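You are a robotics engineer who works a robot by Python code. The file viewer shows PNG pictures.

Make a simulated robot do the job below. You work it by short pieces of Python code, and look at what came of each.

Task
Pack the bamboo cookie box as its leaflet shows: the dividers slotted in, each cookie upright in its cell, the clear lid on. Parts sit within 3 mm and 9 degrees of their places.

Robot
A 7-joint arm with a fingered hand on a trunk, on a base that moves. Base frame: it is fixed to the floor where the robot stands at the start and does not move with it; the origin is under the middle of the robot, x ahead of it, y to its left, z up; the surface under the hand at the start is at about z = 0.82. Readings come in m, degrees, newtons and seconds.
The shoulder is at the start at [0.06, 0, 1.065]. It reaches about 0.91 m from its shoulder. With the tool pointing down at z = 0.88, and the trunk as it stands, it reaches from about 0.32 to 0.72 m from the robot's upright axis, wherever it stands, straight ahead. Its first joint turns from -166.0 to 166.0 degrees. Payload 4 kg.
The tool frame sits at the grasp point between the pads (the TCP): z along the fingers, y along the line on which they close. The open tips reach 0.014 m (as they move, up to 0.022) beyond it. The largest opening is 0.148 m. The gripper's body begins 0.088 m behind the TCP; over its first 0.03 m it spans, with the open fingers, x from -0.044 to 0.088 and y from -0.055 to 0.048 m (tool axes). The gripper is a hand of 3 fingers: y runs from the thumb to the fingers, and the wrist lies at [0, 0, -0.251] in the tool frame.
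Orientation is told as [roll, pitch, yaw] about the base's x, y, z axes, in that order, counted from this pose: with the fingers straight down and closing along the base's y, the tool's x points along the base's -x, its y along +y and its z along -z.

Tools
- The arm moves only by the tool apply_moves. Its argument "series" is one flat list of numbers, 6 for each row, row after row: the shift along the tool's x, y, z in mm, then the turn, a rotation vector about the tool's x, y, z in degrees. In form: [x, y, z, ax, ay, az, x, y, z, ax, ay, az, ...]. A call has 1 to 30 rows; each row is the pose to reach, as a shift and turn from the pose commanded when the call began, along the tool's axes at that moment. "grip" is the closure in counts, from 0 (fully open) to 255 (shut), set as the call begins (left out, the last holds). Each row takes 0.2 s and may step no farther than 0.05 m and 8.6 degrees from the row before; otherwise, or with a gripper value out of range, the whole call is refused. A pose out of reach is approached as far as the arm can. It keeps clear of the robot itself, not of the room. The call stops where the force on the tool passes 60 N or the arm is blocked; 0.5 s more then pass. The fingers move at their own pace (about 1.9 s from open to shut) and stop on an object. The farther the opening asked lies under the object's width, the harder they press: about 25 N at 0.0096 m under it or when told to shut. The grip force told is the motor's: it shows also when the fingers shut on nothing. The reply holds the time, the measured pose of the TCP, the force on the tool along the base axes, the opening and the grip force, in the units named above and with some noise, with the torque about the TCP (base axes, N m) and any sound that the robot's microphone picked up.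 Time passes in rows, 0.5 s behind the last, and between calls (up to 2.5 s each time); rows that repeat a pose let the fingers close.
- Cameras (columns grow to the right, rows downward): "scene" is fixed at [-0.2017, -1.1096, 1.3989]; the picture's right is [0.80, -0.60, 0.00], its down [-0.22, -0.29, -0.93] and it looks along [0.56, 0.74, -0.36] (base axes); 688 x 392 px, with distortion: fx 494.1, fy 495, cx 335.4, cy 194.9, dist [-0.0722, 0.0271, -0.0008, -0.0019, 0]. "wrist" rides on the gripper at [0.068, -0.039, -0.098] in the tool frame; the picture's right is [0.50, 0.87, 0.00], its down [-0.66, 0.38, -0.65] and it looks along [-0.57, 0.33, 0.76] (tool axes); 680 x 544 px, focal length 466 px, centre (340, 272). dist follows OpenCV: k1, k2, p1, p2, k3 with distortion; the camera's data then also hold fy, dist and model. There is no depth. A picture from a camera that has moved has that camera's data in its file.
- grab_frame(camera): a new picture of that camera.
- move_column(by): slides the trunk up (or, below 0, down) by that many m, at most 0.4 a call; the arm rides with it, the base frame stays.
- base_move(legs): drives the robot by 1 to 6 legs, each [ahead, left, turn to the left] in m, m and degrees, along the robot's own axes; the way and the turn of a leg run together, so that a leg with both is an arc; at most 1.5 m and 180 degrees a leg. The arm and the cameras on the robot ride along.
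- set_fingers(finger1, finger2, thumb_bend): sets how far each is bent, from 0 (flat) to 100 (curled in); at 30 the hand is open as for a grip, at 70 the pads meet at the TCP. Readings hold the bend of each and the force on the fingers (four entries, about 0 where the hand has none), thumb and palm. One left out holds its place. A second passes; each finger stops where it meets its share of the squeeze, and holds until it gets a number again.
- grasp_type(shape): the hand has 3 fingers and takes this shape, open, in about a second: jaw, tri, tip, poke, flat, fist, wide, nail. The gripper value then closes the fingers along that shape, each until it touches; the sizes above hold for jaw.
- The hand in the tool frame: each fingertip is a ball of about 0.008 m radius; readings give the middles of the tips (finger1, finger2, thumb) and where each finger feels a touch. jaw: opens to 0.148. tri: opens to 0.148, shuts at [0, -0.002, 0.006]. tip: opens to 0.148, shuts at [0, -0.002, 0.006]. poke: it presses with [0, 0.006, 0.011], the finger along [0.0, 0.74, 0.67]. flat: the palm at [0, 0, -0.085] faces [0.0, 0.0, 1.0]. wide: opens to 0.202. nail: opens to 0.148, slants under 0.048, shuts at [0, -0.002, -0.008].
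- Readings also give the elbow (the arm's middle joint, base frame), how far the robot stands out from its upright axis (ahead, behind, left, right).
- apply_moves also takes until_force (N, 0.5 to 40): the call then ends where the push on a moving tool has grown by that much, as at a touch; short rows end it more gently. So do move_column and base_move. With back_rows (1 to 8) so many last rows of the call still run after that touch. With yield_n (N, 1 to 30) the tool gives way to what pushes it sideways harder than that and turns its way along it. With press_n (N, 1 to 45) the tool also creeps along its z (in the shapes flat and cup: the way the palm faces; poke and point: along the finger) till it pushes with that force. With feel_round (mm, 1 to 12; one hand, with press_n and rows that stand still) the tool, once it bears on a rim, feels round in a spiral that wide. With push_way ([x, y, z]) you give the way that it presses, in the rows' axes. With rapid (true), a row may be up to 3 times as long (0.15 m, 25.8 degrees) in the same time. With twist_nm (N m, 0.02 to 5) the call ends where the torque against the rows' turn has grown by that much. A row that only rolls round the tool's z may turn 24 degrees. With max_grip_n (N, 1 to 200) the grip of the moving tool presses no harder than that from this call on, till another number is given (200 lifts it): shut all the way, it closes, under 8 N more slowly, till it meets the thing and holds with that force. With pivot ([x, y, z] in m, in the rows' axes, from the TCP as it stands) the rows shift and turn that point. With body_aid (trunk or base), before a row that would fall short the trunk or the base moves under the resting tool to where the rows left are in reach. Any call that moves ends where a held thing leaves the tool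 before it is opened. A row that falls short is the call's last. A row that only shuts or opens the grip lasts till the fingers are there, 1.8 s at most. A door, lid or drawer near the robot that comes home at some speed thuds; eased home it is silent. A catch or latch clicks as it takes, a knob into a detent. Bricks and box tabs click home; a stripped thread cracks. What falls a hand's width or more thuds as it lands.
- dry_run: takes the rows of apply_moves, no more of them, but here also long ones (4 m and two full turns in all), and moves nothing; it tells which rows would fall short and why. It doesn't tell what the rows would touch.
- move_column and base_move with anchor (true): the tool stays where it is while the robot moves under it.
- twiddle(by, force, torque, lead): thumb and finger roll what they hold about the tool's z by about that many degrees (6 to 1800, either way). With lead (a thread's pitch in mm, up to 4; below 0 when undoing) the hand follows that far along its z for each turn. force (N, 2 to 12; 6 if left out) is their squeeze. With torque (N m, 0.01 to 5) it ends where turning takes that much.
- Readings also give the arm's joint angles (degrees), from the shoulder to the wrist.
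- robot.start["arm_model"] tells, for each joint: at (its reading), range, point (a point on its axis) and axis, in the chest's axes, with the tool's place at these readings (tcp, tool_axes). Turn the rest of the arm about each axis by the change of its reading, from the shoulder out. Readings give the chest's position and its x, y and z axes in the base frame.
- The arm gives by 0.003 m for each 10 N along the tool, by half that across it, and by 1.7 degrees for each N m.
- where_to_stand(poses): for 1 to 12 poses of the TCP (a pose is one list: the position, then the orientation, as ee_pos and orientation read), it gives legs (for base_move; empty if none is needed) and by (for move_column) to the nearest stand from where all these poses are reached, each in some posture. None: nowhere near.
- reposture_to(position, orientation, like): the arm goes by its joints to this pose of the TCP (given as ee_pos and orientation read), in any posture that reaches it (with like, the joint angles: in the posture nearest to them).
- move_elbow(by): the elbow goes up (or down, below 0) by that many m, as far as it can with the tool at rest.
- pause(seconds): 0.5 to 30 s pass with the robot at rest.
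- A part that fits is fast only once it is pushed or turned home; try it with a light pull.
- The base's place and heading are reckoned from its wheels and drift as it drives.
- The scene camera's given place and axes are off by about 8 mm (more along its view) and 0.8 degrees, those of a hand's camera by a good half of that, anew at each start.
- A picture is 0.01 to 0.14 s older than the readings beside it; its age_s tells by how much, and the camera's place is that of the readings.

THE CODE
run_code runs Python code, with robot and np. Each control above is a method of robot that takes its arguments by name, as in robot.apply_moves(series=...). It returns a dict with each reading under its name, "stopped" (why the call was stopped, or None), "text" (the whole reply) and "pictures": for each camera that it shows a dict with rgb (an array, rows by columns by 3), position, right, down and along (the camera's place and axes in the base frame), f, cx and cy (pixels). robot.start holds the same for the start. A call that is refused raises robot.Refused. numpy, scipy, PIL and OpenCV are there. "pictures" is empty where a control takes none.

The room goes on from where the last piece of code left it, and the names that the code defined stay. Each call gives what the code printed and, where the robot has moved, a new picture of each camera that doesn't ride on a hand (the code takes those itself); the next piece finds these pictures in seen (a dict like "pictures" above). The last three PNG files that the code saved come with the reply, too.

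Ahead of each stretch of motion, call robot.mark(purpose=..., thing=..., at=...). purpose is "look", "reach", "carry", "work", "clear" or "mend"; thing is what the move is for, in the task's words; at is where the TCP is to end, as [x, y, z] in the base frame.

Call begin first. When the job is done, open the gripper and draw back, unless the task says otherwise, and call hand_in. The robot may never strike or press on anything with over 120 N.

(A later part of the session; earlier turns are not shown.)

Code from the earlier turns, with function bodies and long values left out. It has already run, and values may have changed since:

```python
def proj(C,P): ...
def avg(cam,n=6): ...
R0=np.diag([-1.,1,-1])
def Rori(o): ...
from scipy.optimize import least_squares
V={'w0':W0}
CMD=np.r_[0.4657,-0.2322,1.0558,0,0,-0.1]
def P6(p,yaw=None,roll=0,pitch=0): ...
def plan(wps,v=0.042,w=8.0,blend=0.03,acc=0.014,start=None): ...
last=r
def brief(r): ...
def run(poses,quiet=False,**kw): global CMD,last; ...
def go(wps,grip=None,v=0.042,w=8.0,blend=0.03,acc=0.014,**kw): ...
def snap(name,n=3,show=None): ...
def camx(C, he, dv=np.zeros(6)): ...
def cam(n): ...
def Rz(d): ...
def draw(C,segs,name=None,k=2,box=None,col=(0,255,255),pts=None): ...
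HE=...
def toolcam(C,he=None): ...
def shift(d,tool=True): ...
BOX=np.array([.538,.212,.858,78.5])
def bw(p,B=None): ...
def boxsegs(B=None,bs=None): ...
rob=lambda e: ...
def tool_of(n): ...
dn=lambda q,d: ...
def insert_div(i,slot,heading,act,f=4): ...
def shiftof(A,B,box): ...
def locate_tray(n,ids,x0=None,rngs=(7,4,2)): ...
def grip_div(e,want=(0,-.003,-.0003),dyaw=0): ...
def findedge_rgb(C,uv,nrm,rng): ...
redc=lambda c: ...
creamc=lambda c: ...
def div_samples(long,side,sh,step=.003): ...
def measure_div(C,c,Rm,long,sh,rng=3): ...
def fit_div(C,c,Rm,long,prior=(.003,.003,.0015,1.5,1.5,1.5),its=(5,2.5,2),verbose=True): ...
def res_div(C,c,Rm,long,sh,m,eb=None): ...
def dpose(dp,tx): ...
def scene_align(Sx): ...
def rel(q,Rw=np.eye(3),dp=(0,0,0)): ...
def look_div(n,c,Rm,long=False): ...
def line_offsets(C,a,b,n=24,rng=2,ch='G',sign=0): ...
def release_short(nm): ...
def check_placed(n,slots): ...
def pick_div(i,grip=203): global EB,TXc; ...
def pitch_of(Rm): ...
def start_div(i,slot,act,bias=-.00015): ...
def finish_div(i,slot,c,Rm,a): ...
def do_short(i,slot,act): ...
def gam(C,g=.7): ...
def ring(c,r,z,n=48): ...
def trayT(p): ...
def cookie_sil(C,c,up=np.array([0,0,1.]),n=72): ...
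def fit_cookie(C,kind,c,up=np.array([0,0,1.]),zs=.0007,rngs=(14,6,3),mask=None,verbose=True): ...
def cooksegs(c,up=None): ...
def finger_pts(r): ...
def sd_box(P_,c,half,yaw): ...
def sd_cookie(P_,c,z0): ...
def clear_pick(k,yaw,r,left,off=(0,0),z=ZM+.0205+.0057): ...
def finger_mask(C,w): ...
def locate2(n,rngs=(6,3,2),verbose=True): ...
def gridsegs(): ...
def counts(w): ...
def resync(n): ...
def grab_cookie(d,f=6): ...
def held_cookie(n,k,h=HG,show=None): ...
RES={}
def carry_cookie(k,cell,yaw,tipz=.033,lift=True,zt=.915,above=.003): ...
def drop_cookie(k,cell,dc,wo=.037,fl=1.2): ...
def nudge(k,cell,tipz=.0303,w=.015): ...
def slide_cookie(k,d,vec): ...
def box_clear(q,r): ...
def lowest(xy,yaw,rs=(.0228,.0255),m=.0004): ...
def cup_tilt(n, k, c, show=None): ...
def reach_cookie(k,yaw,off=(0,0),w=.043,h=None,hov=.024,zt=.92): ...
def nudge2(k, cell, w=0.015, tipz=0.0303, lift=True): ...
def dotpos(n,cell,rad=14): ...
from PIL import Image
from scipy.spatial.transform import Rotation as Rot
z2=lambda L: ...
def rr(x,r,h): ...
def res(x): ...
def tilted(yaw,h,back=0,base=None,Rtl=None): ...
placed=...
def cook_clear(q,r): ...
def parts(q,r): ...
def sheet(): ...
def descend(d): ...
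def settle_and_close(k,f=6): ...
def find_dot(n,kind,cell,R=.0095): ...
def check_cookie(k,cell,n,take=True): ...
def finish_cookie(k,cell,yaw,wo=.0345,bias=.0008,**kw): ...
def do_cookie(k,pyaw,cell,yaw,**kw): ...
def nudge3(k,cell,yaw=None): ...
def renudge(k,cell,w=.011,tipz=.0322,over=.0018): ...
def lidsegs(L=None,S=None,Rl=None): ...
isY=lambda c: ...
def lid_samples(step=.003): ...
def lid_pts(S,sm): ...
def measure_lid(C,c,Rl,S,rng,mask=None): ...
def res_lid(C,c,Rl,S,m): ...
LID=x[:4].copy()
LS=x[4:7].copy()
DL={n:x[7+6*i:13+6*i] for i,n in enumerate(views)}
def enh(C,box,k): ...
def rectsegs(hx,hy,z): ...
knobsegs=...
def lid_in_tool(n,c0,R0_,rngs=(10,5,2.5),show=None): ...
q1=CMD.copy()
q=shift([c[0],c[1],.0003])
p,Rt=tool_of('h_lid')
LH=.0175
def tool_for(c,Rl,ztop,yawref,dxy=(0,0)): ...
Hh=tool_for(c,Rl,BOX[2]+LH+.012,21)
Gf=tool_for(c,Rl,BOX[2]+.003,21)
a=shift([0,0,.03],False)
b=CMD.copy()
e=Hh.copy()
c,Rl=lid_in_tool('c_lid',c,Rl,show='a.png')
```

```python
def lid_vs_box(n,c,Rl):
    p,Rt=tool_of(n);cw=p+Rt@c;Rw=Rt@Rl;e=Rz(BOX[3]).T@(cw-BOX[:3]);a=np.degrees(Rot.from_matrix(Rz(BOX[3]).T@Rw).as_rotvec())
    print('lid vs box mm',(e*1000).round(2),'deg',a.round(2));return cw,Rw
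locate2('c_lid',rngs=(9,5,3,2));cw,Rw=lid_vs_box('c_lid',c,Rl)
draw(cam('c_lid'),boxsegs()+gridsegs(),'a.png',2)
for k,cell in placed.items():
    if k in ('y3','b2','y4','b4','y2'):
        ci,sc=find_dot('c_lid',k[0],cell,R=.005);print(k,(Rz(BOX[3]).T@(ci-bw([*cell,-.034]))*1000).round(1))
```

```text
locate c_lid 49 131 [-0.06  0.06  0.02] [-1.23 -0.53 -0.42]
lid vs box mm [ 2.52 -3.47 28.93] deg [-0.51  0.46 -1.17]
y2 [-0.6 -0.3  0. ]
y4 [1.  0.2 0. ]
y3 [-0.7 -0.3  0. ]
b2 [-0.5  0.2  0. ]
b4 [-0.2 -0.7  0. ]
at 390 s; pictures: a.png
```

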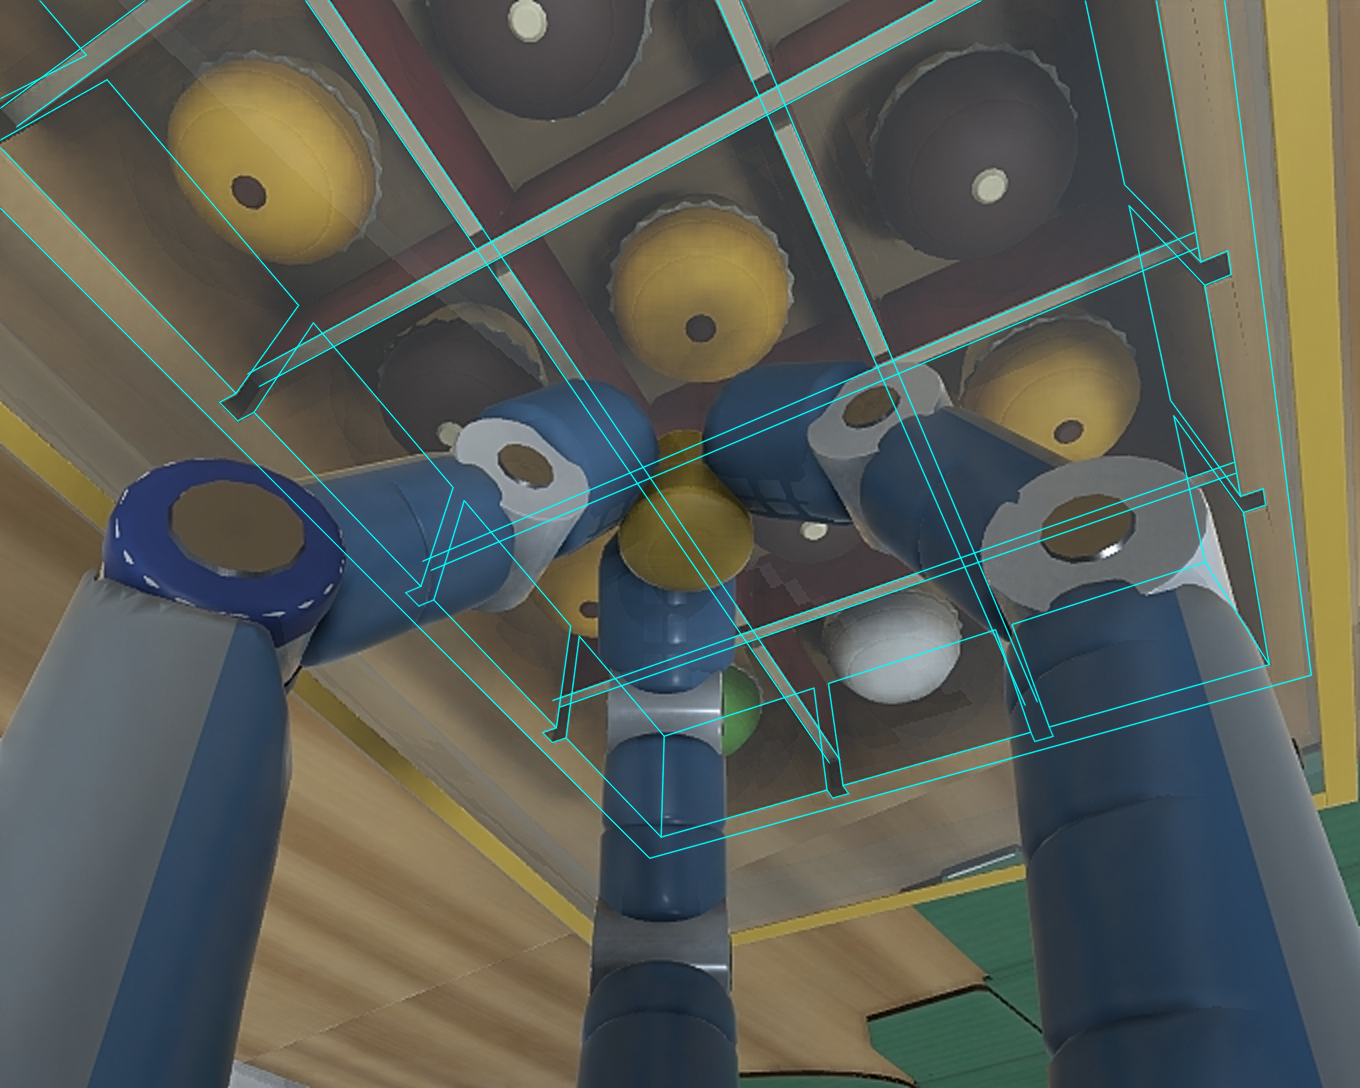

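```python
def lid_goal(n,c,Rl,ztop):
    p,Rt=tool_of(n);Rn=Rz(BOX[3])@Rl.T;pn=np.r_[BOX[:2],BOX[2]+ztop]-Rn@c
    Rc=Rori(CMD[3:]);Rq=Rc@Rt.T@Rn;e=Rot.from_matrix(Rq@R0.T).as_euler('xyz',degrees=True);e[2]+=360*np.round((CMD[5]-e[2])/360)
    return np.r_[CMD[:3]+Rc@Rt.T@(pn-p),e]
q=lid_goal('c_lid',c,Rl,LH+.003);a=CMD.copy()
run([a+(q-a)*np.r_[f,f,g,f,f,f] for f,g in((.25,.15),(.7,.5),(.95,.85),(1,1))])
snap('c2_lid',4);c,Rl=lid_in_tool('c2_lid',c,Rl);locate2('c2_lid');cw,Rw=lid_vs_box('c2_lid',c,Rl)
def skirt(cw,Rw,hx=.1378,hy=.0858,z=-LH):
    p=[cw+Rw@np.array([a*hx,b*hy,z]) for a,b in((1,1),(-1,1),(-1,-1),(1,-1))];return list(zip(p,p[1:]+p[:1]))
draw(cam('c2_lid'),boxsegs()+skirt(cw,Rw),'a.png',2)
```

```text
t 390.8 stop None ee [0.5394, 0.2094, 0.8931] [0.2, 0.0, 22.1] F [0.6, 0.4, -1.0] M [0.01, 0.01, 0.01] w 0.0115 ff 16.2 [20.9, 20.6, 0.0, 0.0, 12.6, 0.0] {'touch': [[0.0099, 0.0076, 0.0058], [-0.0088, 0.006, 0.0058], [-0.0002, -0.0046, 0.0023]]}
c2_lid tool [0.5414 0.208  0.8916] [ 0.11 -0.1  21.95] cmd [ 0.5363  0.209   0.896   0.6664  0.1651 22.2753]
lid in tool [ 0.47  3.96 13.54] rot [ 0.03 -0.1  -0.02] n 206 med 0.1 sd [0.07 0.02 0.01 0.06 0.12 0.05]
locate c2_lid 74 142 [-0.02  0.03  0.01] [-1.24  0.33  1.18]
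lid vs box mm [-0.33  0.06 20.62] deg [-0.06 -0.16  0.29]
at 391 s; pictures: scene, a.png
```

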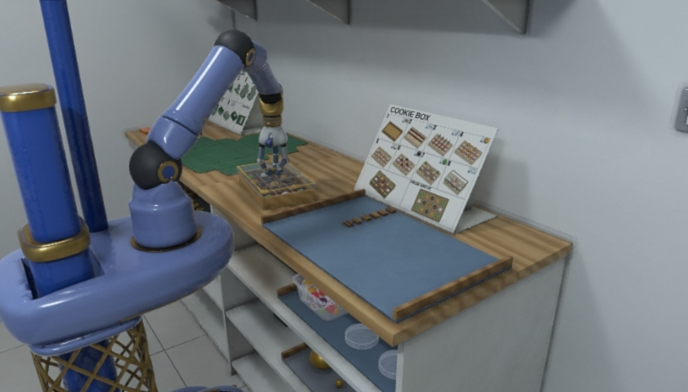

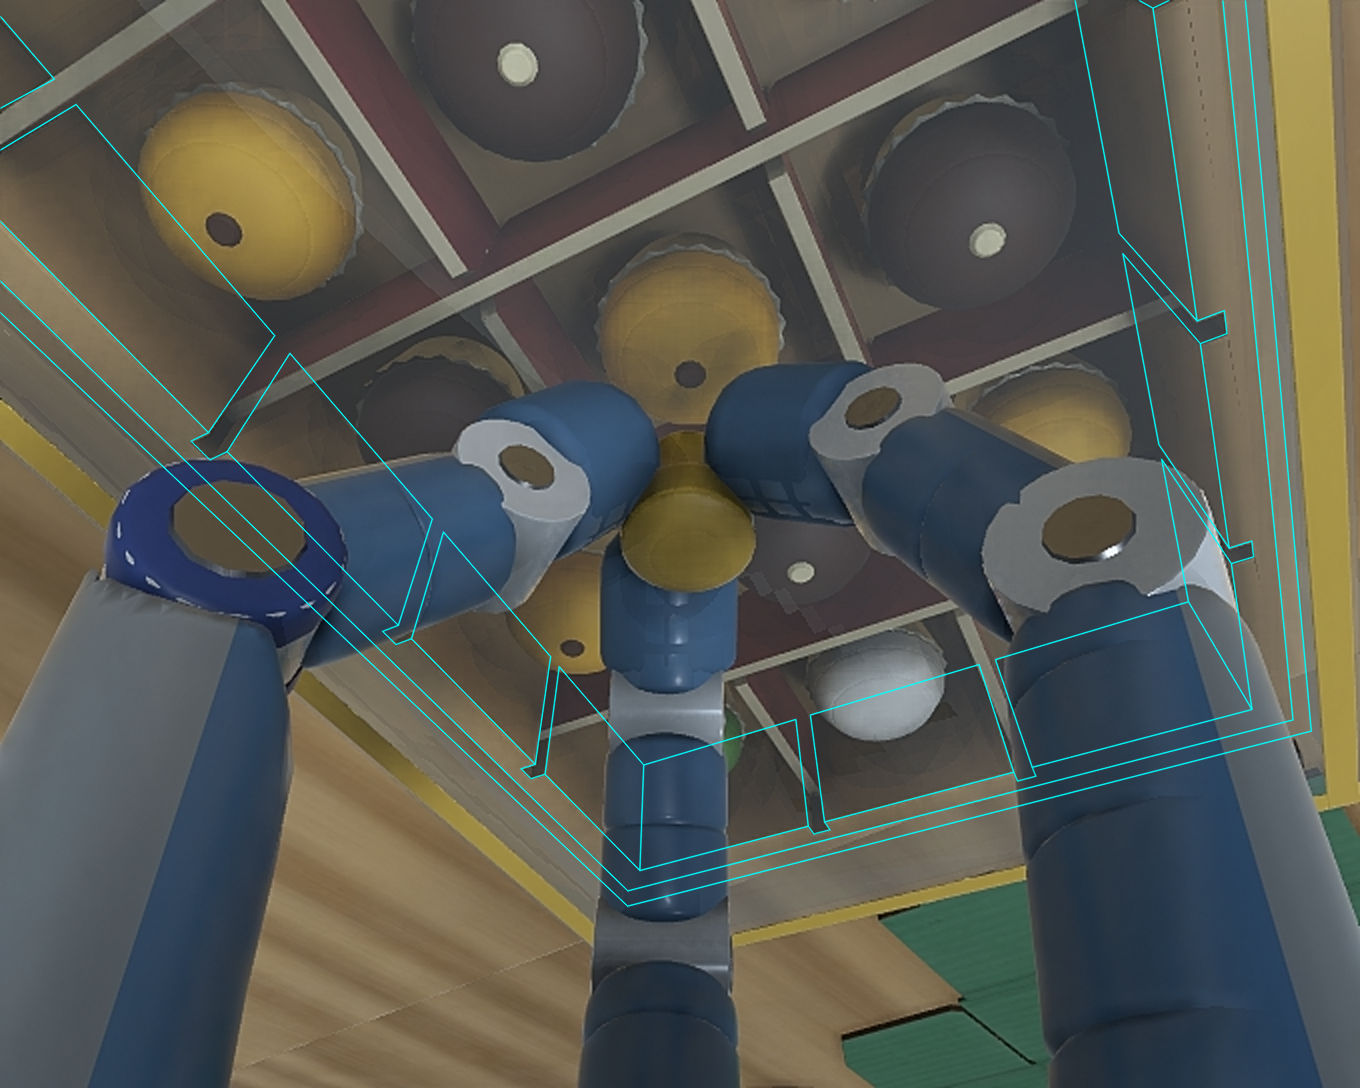

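```python
q=lid_goal('c2_lid',c,Rl,.0035);a=CMD.copy();D=a[2]-q[2];print(D)
rows=[]
for dz in (.0006,.0018,.0032,.0047,.0065,.009,.012,.015,D):
    s_=q.copy();s_[2]=a[2]-dz;rows.append(s_)
r=run(rows,until_force=4)
print(r['text'][-300:])
snap('c3_lid',4);c,Rl=lid_in_tool('c3_lid',c,Rl);locate2('c3_lid');cw,Rw=lid_vs_box('c3_lid',c,Rl)
draw(cam('c3_lid'),boxsegs()+skirt(cw,Rw),'a.png',2)
```

```text
0.0171106454262675
t 392.9 stop None ee [0.5393, 0.2101, 0.8774] [0.2, 0.0, 21.5] F [-1.1, -1.4, -0.3] M [0.0, -0.03, -0.02] w 0.0114 ff 16.0 [24.4, 23.1, 0.1, 0.0, 12.4, 0.0] {'touch': [[0.0099, 0.0061, 0.0057], [-0.0091, 0.0063, 0.0067], [0.0002, -0.0055, 0.0019]]}
 allow a turn about the tool's z of: [290.0, -130.0]
trunk travel left (down, up): [-0.5, 0.09]
robot x, y, heading: [0.0276, -0.0594, 0.1]
stands out: [0.565, 0.317, 0.325, 0.305]
chest position: [0.0299, -0.0584, 1.0654]
chest axes: [[1.0, -0.0004, -0.0001], [0.0004, 1.0, 0.0], [0.0001, 0.0, 1.0]]
c3_lid tool [0.5393 0.2091 0.8759] [ 0.06  0.1  21.37] cmd [ 0.5363  0.2095  0.8789  0.5648  0.3041 21.9912]
lid in tool [ 0.53  4.08 13.56] rot [0.12 0.13 0.31] n 200 med 0.08 sd [0.08 0.02 0.01 0.06 0.12 0.05]
locate c3_lid 41 134 [-0.    0.02  0.09] [0.89 0.6  0.87]
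lid vs box mm [1.08 0.38 4.62] deg [0.19 0.1  0.1 ]
at 393 s; pictures: scene, a.png
```

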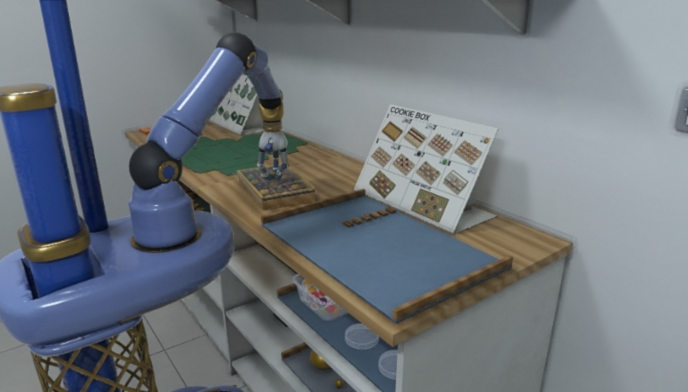

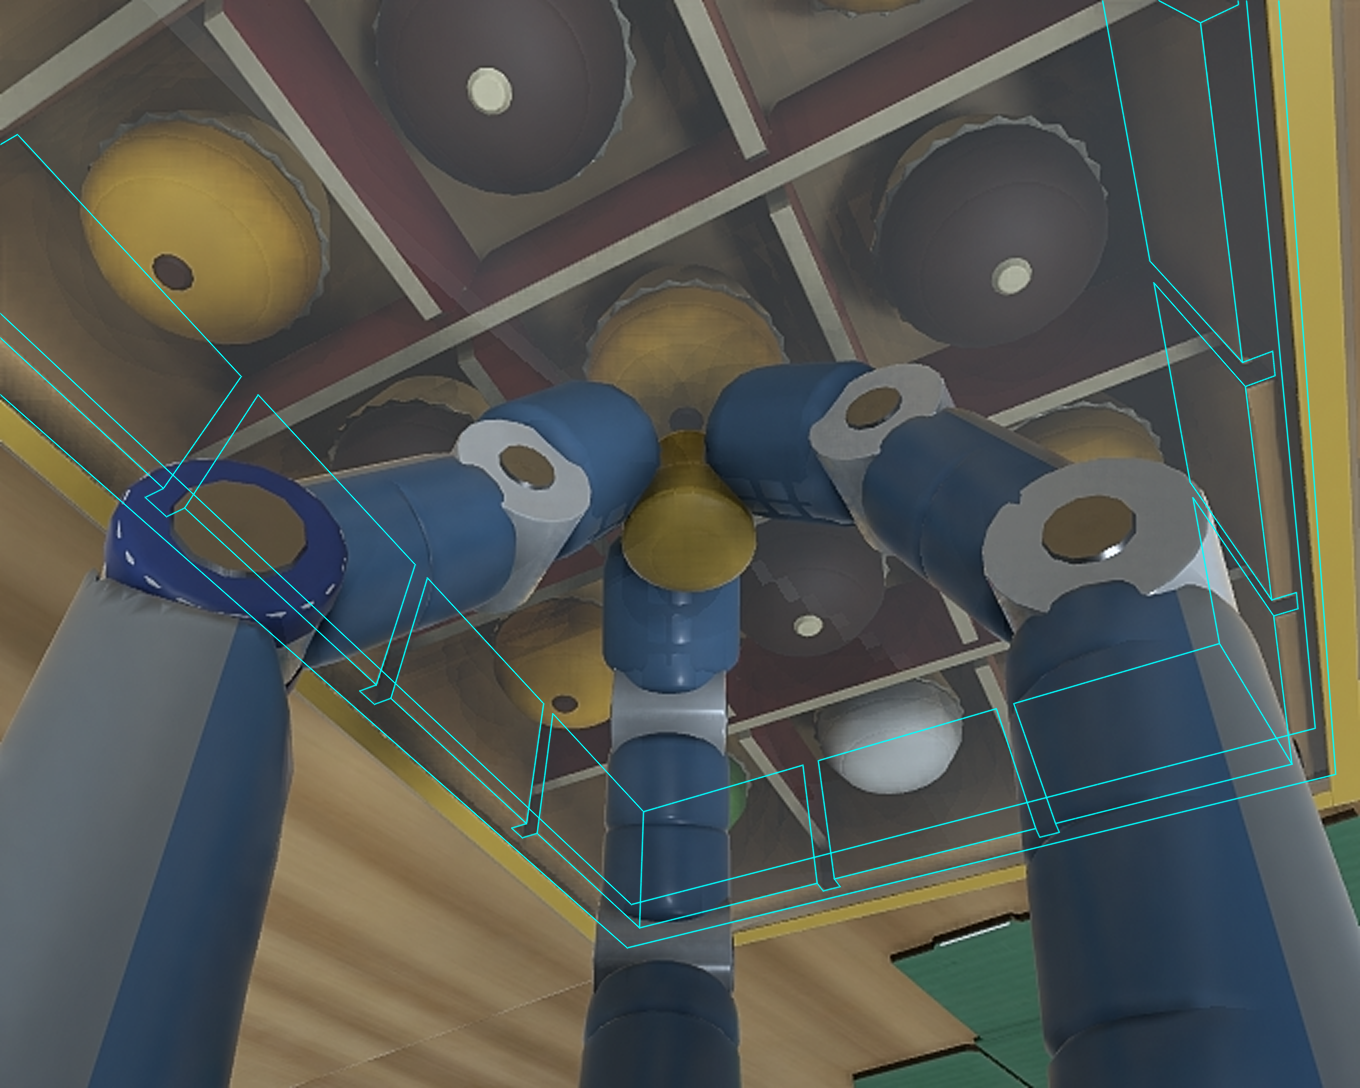

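```python
q=lid_goal('c3_lid',c,Rl,.003);q[3:]=CMD[3:]+(q[3:]-CMD[3:])*.5;q[:2]=CMD[:2]+(q[:2]-CMD[:2])*.85
robot.mark(purpose='work',thing='clear lid',at=[float(x) for x in q[:3]])
r=run([q+[0,0,z,0,0,0] for z in (.0006,-.0006,-.002,-.0035,-.005)],until_force=10)
print({k:v for k,v in r.items() if k not in('pictures','text')})
snap('c4_lid',4);c,Rl=lid_in_tool('c4_lid',c,Rl);locate2('c4_lid');cw,Rw=lid_vs_box('c4_lid',c,Rl)
```

```text
t 394.4 stop stopped in row 5: the force on the tool changed by as much as was asked; the commanded pose now lies on the row's line, as far along as the tool got ee [0.5394, 0.2097, 0.8774] [0.3, -0.2, 21.6] F [1.3, 0.3, 0.9] M [-0.01, -0.01, 0.04] w 0.0114 ff 15.9 [26.9, 25.7, 0.0, 0.1, 11.9, 0.0] {'touch': [[0.0102, 0.0056, 0.007], [-0.0097, 0.0065, 0.007], [0.0006, -0.0047, 0.0015]]}
{'stopped': "stopped in row 5: the force on the tool changed by as much as was asked; the commanded pose now lies on the row's line, as far along as the tool got", 'time': 394.4, 'ee_pos': [0.5394, 0.2097, 0.8774], 'orientation': [0.3, -0.2, 21.6], 'force': [1.3, 0.3, 0.9], 'moment': [-0.01, -0.01, 0.04], 'gripper_width': 0.0114, 'finger_force': 15.9, 'shape': 'jaw', 'bend': [67.0, 67.0, 68.0], 'finger forces': [26.9, 25.7, 0.0, 0.1, 11.9, 0.0], 'fingertips': [[0.012, 0.0093, 0.0049], [-0.0116, 0.0096, 0.0046], [-0.0003, -0.0093, 0.0052]], 'touch': [[0.0102, 0.0056, 0.007], [-0.0097, 0.0065, 0.007], [0.0006, -0.0047, 0.0015]], 'joint angles': [-11.2, 43.5, 29.3, 88.0, -24.0, 54.5, -63.9], 'elbow': [0.3372, 0.0072, 1.2875], "joints allow a turn about the tool's z of": [290.0, -130.0], 'trunk travel left (down, up)': [-0.5, 0.09], 'robot x, y, heading': [0.0276, -0.0594, 0.1], 'stands out': [0.564, 0.317, 0.323, 0.305], 'chest position': [0.0299, -0.0584, 1.0653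], 'chest axes': [[1.0, -0.0005, -0.0001], [0.0005, 1.0, -0.0001], [0.0001, 0.0001, 1.0]], 'stopped in row 5': "the force on the tool changed by as much as was asked; the commanded pose now lies on the row's line, as far along as the tool got"}
c4_lid tool [0.5403 0.2092 0.8762] [ 0.25 -0.21 21.47] cmd [ 0.5394  0.2097  0.8774  0.5567  0.1981 21.9421]
lid in tool [ 0.41  4.41 13.63] rot [ 0.07  0.24 -0.04] n 200 med 0.07 sd [0.08 0.02 0.01 0.06 0.13 0.05]
locate c4_lid 46 132 [-0.01  0.04  0.06] [0.07 0.17 0.38]
lid vs box mm [1.19 0.2  4.37] deg [0.11 0.03 0.12]
at 394 s; pictures: scene
```

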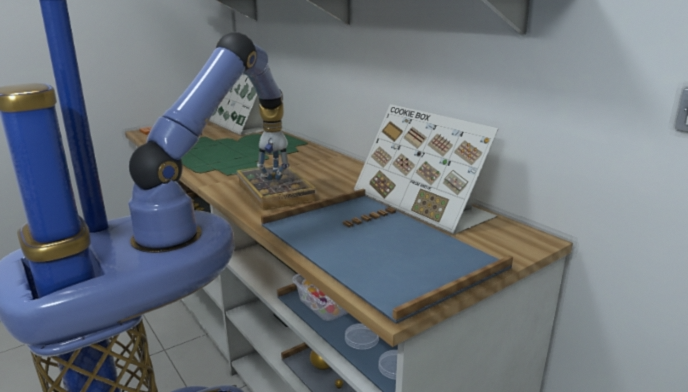

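```python
ims=[]
for n in ('g_b3','g_g3','g_w2'):
    C=camx(V[n],HE,DL[n]);sx=1 if n!='g_w2' else -1
    u=proj(C,(LID[:3]+Rz(LID[3])@[sx*.139,.087,-.006])[None])[0].astype(int);print(n,u)
    if not(20<u[0]<660):continue
    box=(max(u[0]-40,0),u[1]-35,max(u[0]-40,0)+60,u[1]+25);D=enh(C,box,13)
    tk=[]
    for dz in (0,.0005,.0035,.0045,.0175):
        a=LID[:3]+Rz(LID[3])@[sx*.1406,.0886,-dz];tk.append((a,a+Rz(LID[3])@[-sx*.004,0,0]))
    ims.append(np.vstack([draw(D,[],None,13,box)[:600],draw(D,tk,None,13,box)[100:700]]))
Image.fromarray(np.hstack(ims)).save('a.png')
im=avg('scene',4)['rgb'];Image.fromarray(im[150:225,225:335]).resize((1320,900),Image.LANCZOS).save('b.png')
```

```text
g_b3 [256 317]
g_g3 [403 414]
g_w2 [-44 209]
at 394 s; pictures: a.png, b.png
```

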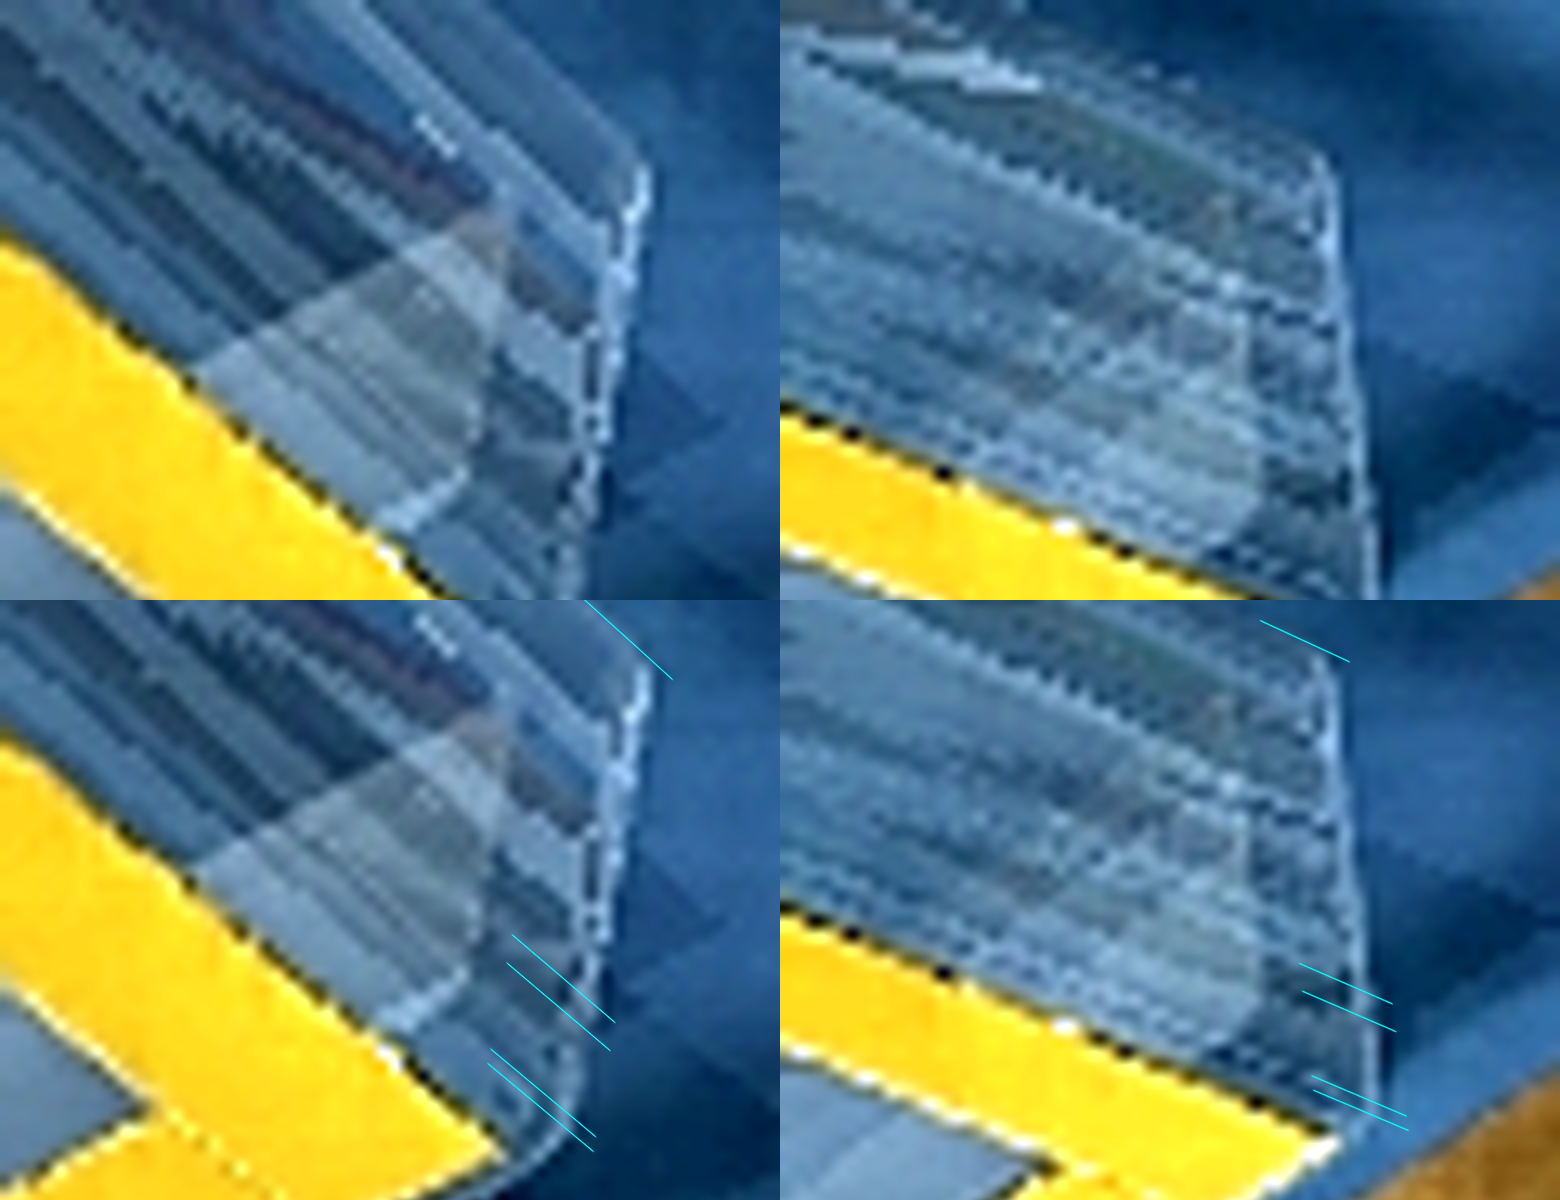

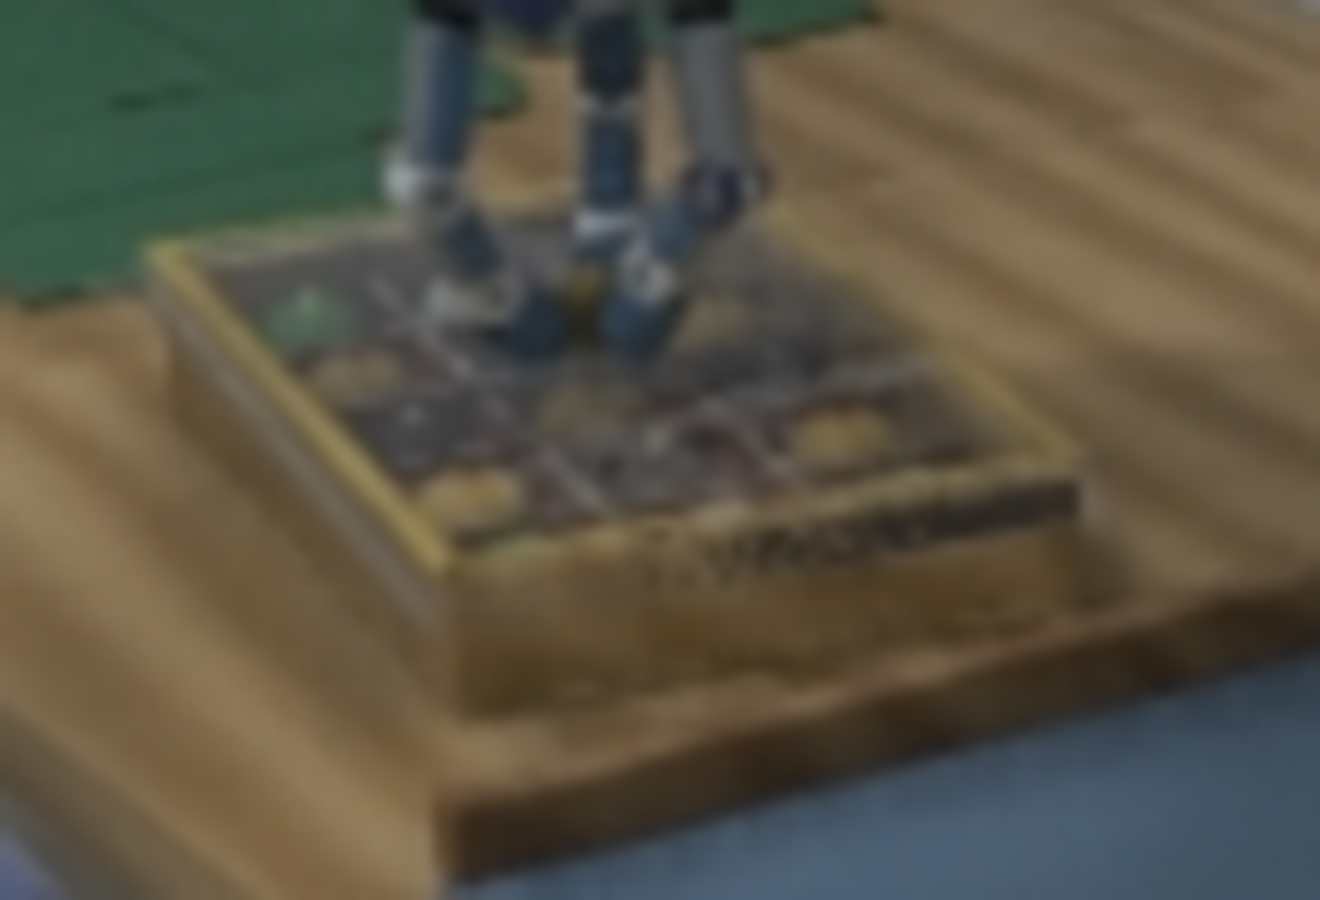

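```python
r=robot.apply_moves(series=[0.]*6*6,press_n=20);last=r;CMD[:3]=r['ee_pos'];brief(r);print(r['text'][-200:])
snap('c5_lid',4);c,Rl=lid_in_tool('c5_lid',c,Rl);locate2('c5_lid');cw,Rw=lid_vs_box('c5_lid',c,Rl)
```

```text
t 395.7 stop None ee [0.539, 0.2102, 0.8769] [0.4, -0.2, 21.7] F [-0.8, 1.3, 17.7] M [0.06, 0.05, 0.02] w 0.0122 ff 16.0 [27.5, 28.4, 0.1, 0.1, 23.6, 0.0] {'touch': [[0.0103, 0.0058, 0.0074], [-0.0101, 0.0037, 0.0077], [0.0012, -0.0076, 0.0066]]}
 heading: [0.0276, -0.0593, 0.1]
stands out: [0.563, 0.317, 0.323, 0.305]
chest position: [0.0303, -0.0583, 1.0645]
chest axes: [[1.0, -0.0003, 0.0009], [0.0003, 1.0, 0.0002], [-0.0009, -0.0002, 1.0]]
c5_lid tool [0.5413 0.2102 0.8761] [ 0.3  -0.32 21.5 ] cmd [ 0.539   0.2102  0.8769  0.5567  0.1981 21.9421]
lid in tool [ 0.29  3.72 13.22] rot [ 0.07  0.11 -0.05] n 210 med 0.08 sd [0.07 0.02 0.01 0.06 0.12 0.05]
locate c5_lid 41 135 [-0.06  0.06  0.09] [-1.43 -0.29  0.31]
lid vs box mm [1.08 0.31 4.57] deg [0.13 0.09 0.13]
at 396 s; pictures: scene
```

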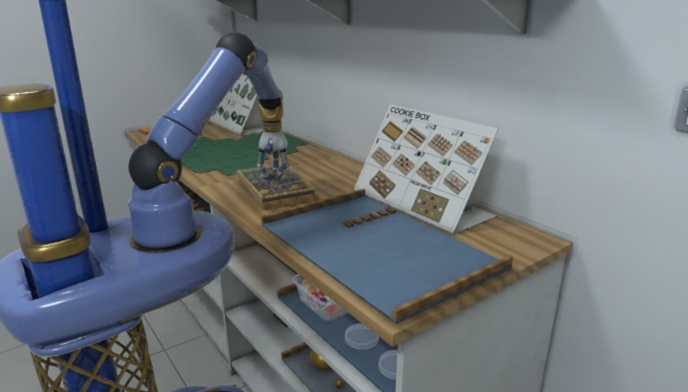

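```python
robot.mark(purpose='clear',thing='clear lid',at=[.50,.19,.99])
r=robot.apply_moves(series=[0,0,-2.5,0,0,0, 0,0,-4.8,0,0,0]);last=r;brief(r);CMD[:3]=r['ee_pos']
a=CMD.copy()
run([a+[0,0,.0004,0,0,0],a+[0,0,.0012,0,0,0],a+[0,0,.003,0,0,0]],grip=counts(.06),max_grip_n=16)
if last['gripper_width']>.035:
    go([a+[0,0,.045,0,0,0],P6([.50,.19,.99],21.9)],grip=0,blend=.03,acc=.010)
    snap('fin',4);locate2('fin');p,Rt=tool_of('fin')
    c,Rl=lid_in_tool('fin',Rt.T@(cw-p),Rt.T@Rw,show='a.png');cw,Rw=lid_vs_box('fin',c,Rl)
```

```text
t 396.3 stop None ee [0.539, 0.2102, 0.877] [0.2, -0.2, 21.5] F [-0.6, 2.1, 7.3] M [0.03, -0.01, 0.04] w 0.0121 ff 16.1 [24.6, 26.5, 0.0, 0.0, 20.6, 0.0] {'touch': [[0.0097, 0.006, 0.0058], [-0.0096, 0.0048, 0.0069], [-0.0004, -0.0058, 0.0048]]}
t 399.4 stop None ee [0.5399, 0.2105, 0.8774] [0.1, -0.2, 21.5] F [-1.1, 0.8, 4.4] M [-0.1, 0.02, -0.04] w 0.0625 ff 0.0 [1.4, 0.1, 0.0, 0.0, 2.7, 0.1] {'touch': [[0.0334, 0.018, 0.0152], None, [0.0013, -0.0443, 0.0147]]}
t 401.3 stop None ee [0.4985, 0.1906, 0.986] [-0.3, -0.2, 21.6] F [0.7, -0.3, 0.2] M [0.0, -0.01, 0.04] w 0.1475 ff 0.1 [0.1, 0.0, 0.0, 0.0, 0.1, 0.1] {}
fin tool [0.4989 0.1903 0.9855] [-0.33 -0.3  21.53] cmd [ 0.5   0.19  0.99  0.    0.   21.9 ]
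locate fin 113 291 [-0.08 -0.08 -0.1 ] [ 0.28 -0.89  0.8 ]
lid in tool [-44.22   8.2  122.83] rot [-0.12  0.   -0.14] n 388 med 0.07 sd [0.05 0.04 0.02 0.07 0.12 0.07]
lid vs box mm [0.4  0.02 5.1 ] deg [ 0.01  0.09 -0.01]
at 401 s; pictures: scene, a.png
```

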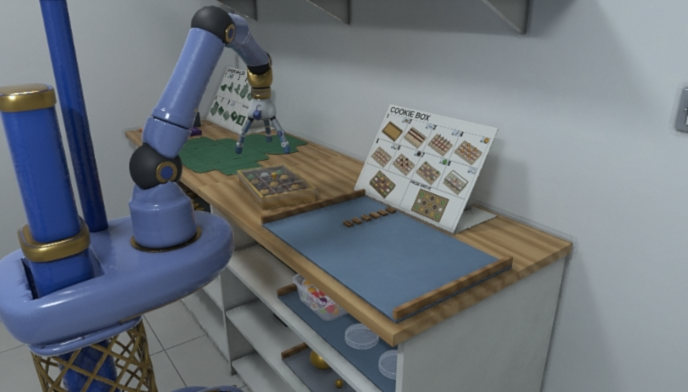

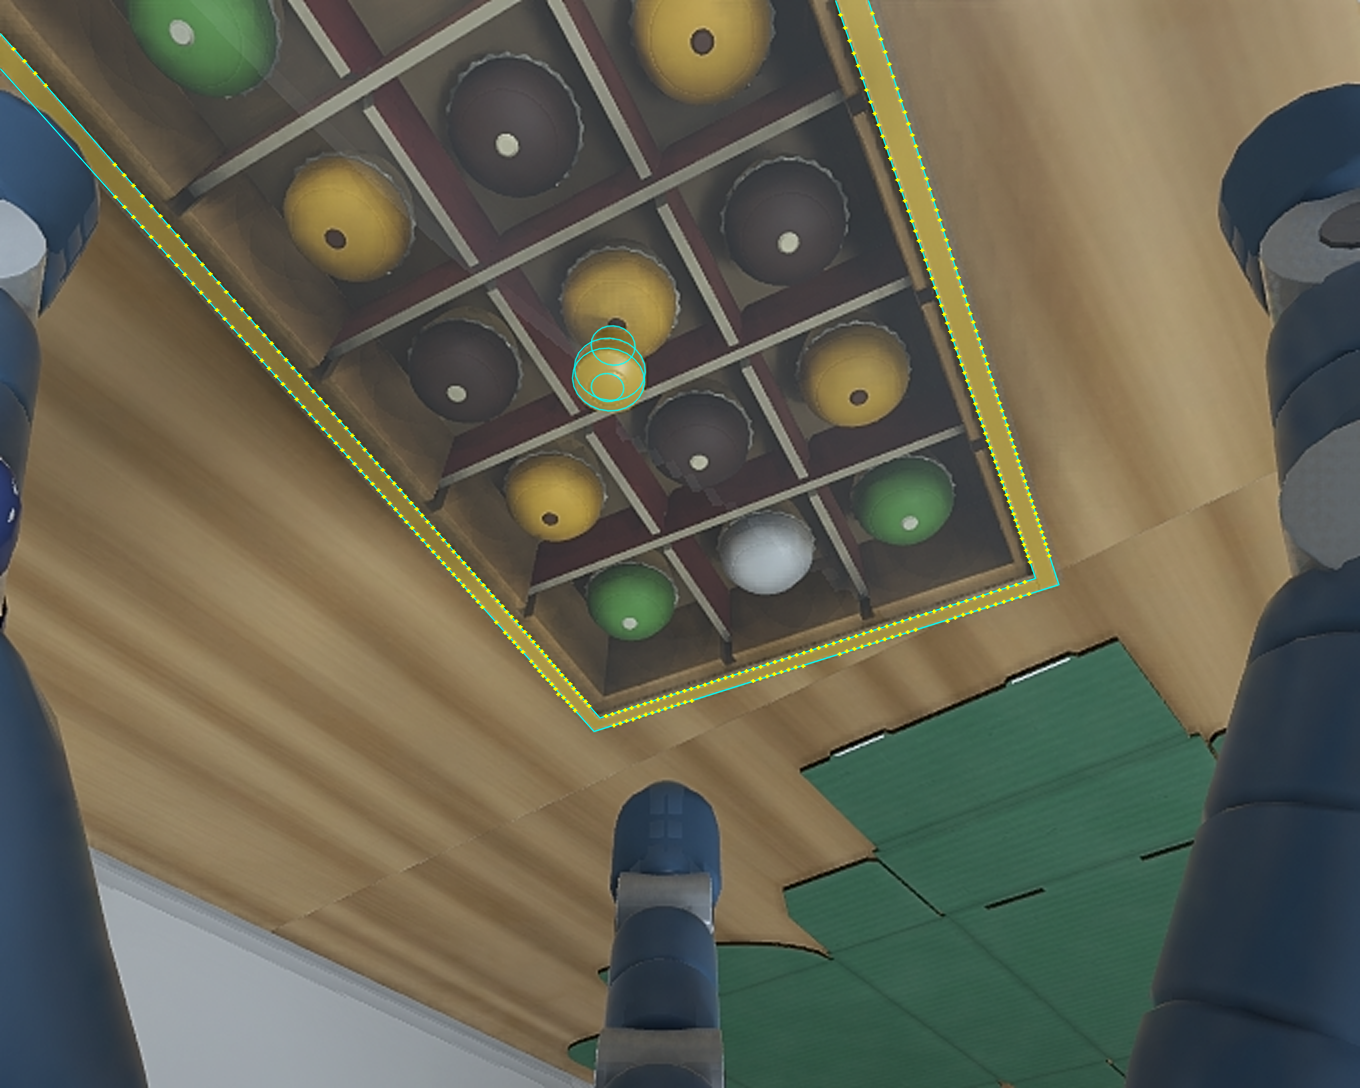

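```python
C=cam('fin')
for k,cell in placed.items():
    c0=bw([*cell,-.034]);u=proj(C,(c0+[0,0,.0279])[None])[0]
    if not(8<u[0]<672 and 8<u[1]<536):print(k,'not in view; last',RES[k].round(1));continue
    if k[0]=='w':ci,_,_=fit_cookie(C,'w',c0,zs=.0004,rngs=(6,3),verbose=False)
    else:ci,sc=find_dot('fin',k[0],cell,R=.005)
    print(k,(Rz(BOX[3]).T@(ci-c0)*1000).round(1),'before lid',RES[k].round(1))
im=avg('scene',4)['rgb'];Image.fromarray(im[90:350,200:590]).resize((1365,910),Image.LANCZOS).save('b.png')
```

```text
y2 [-0.6 -0.3  0. ] before lid [-0.4 -0.1  0.1]
y4 [-0.   0.4  0. ] before lid [1.2 0.6 0.8]
y5 [ 0.1 -0.4  0. ] before lid [ 0.2 -0.2  0.2]
y1 [-1.4 -0.4  0. ] before lid [-0.8 -0.   0.3]
y3 [-1.  -0.6  0. ] before lid [-0.8 -0.1  0.3]
w1 [ 0.4  1.1 -0. ] before lid [0.3 0.8 0. ]
w2 not in view; last [-1.  -0.6  0. ]
b1 [-1.2  0.2  0. ] before lid [-1.   0.5  0.2]
b3 [-0.3  0.4  0. ] before lid [-0.1  0.6  0.1]
b2 [-0.8  0.   0. ] before lid [-0.7  0.4  0.2]
b4 [-0.3 -0.8  0. ] before lid [-0.1 -0.6  0.1]
g1 [-0.8 -1.4  0. ] before lid [-0.8 -1.3  0.2]
g2 [-0.2 -0.4  0. ] before lid [0.1 0.1 0.1]
g3 [-1.9  0.2  0. ] before lid [-1.7  0.7  0.1]
g4 not in view; last [0.5 1.1 0.2]
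at 401 s; pictures: b.png
```

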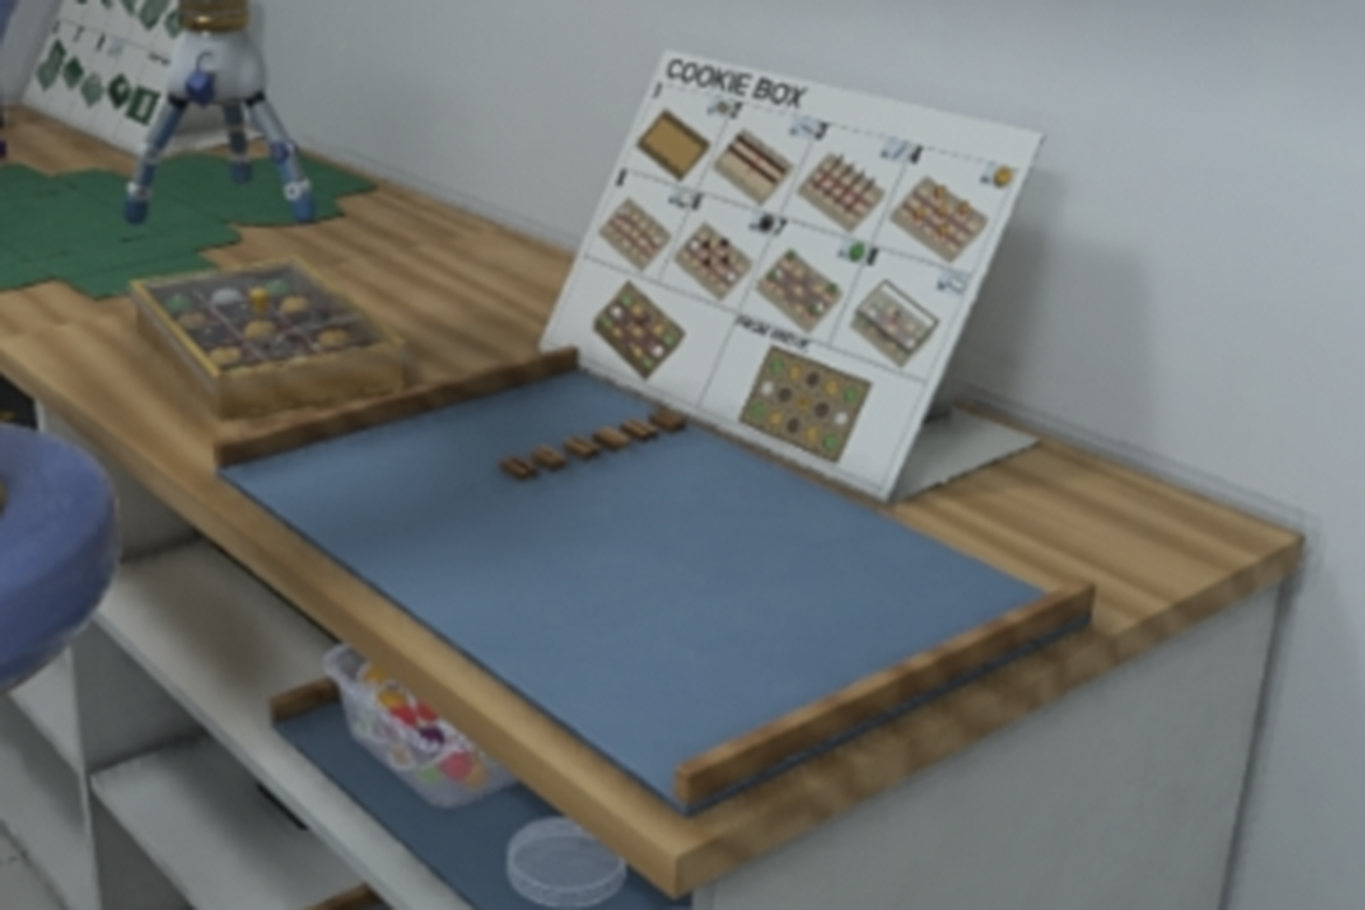

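Request:
hand_in()

```text
Handed in.
```

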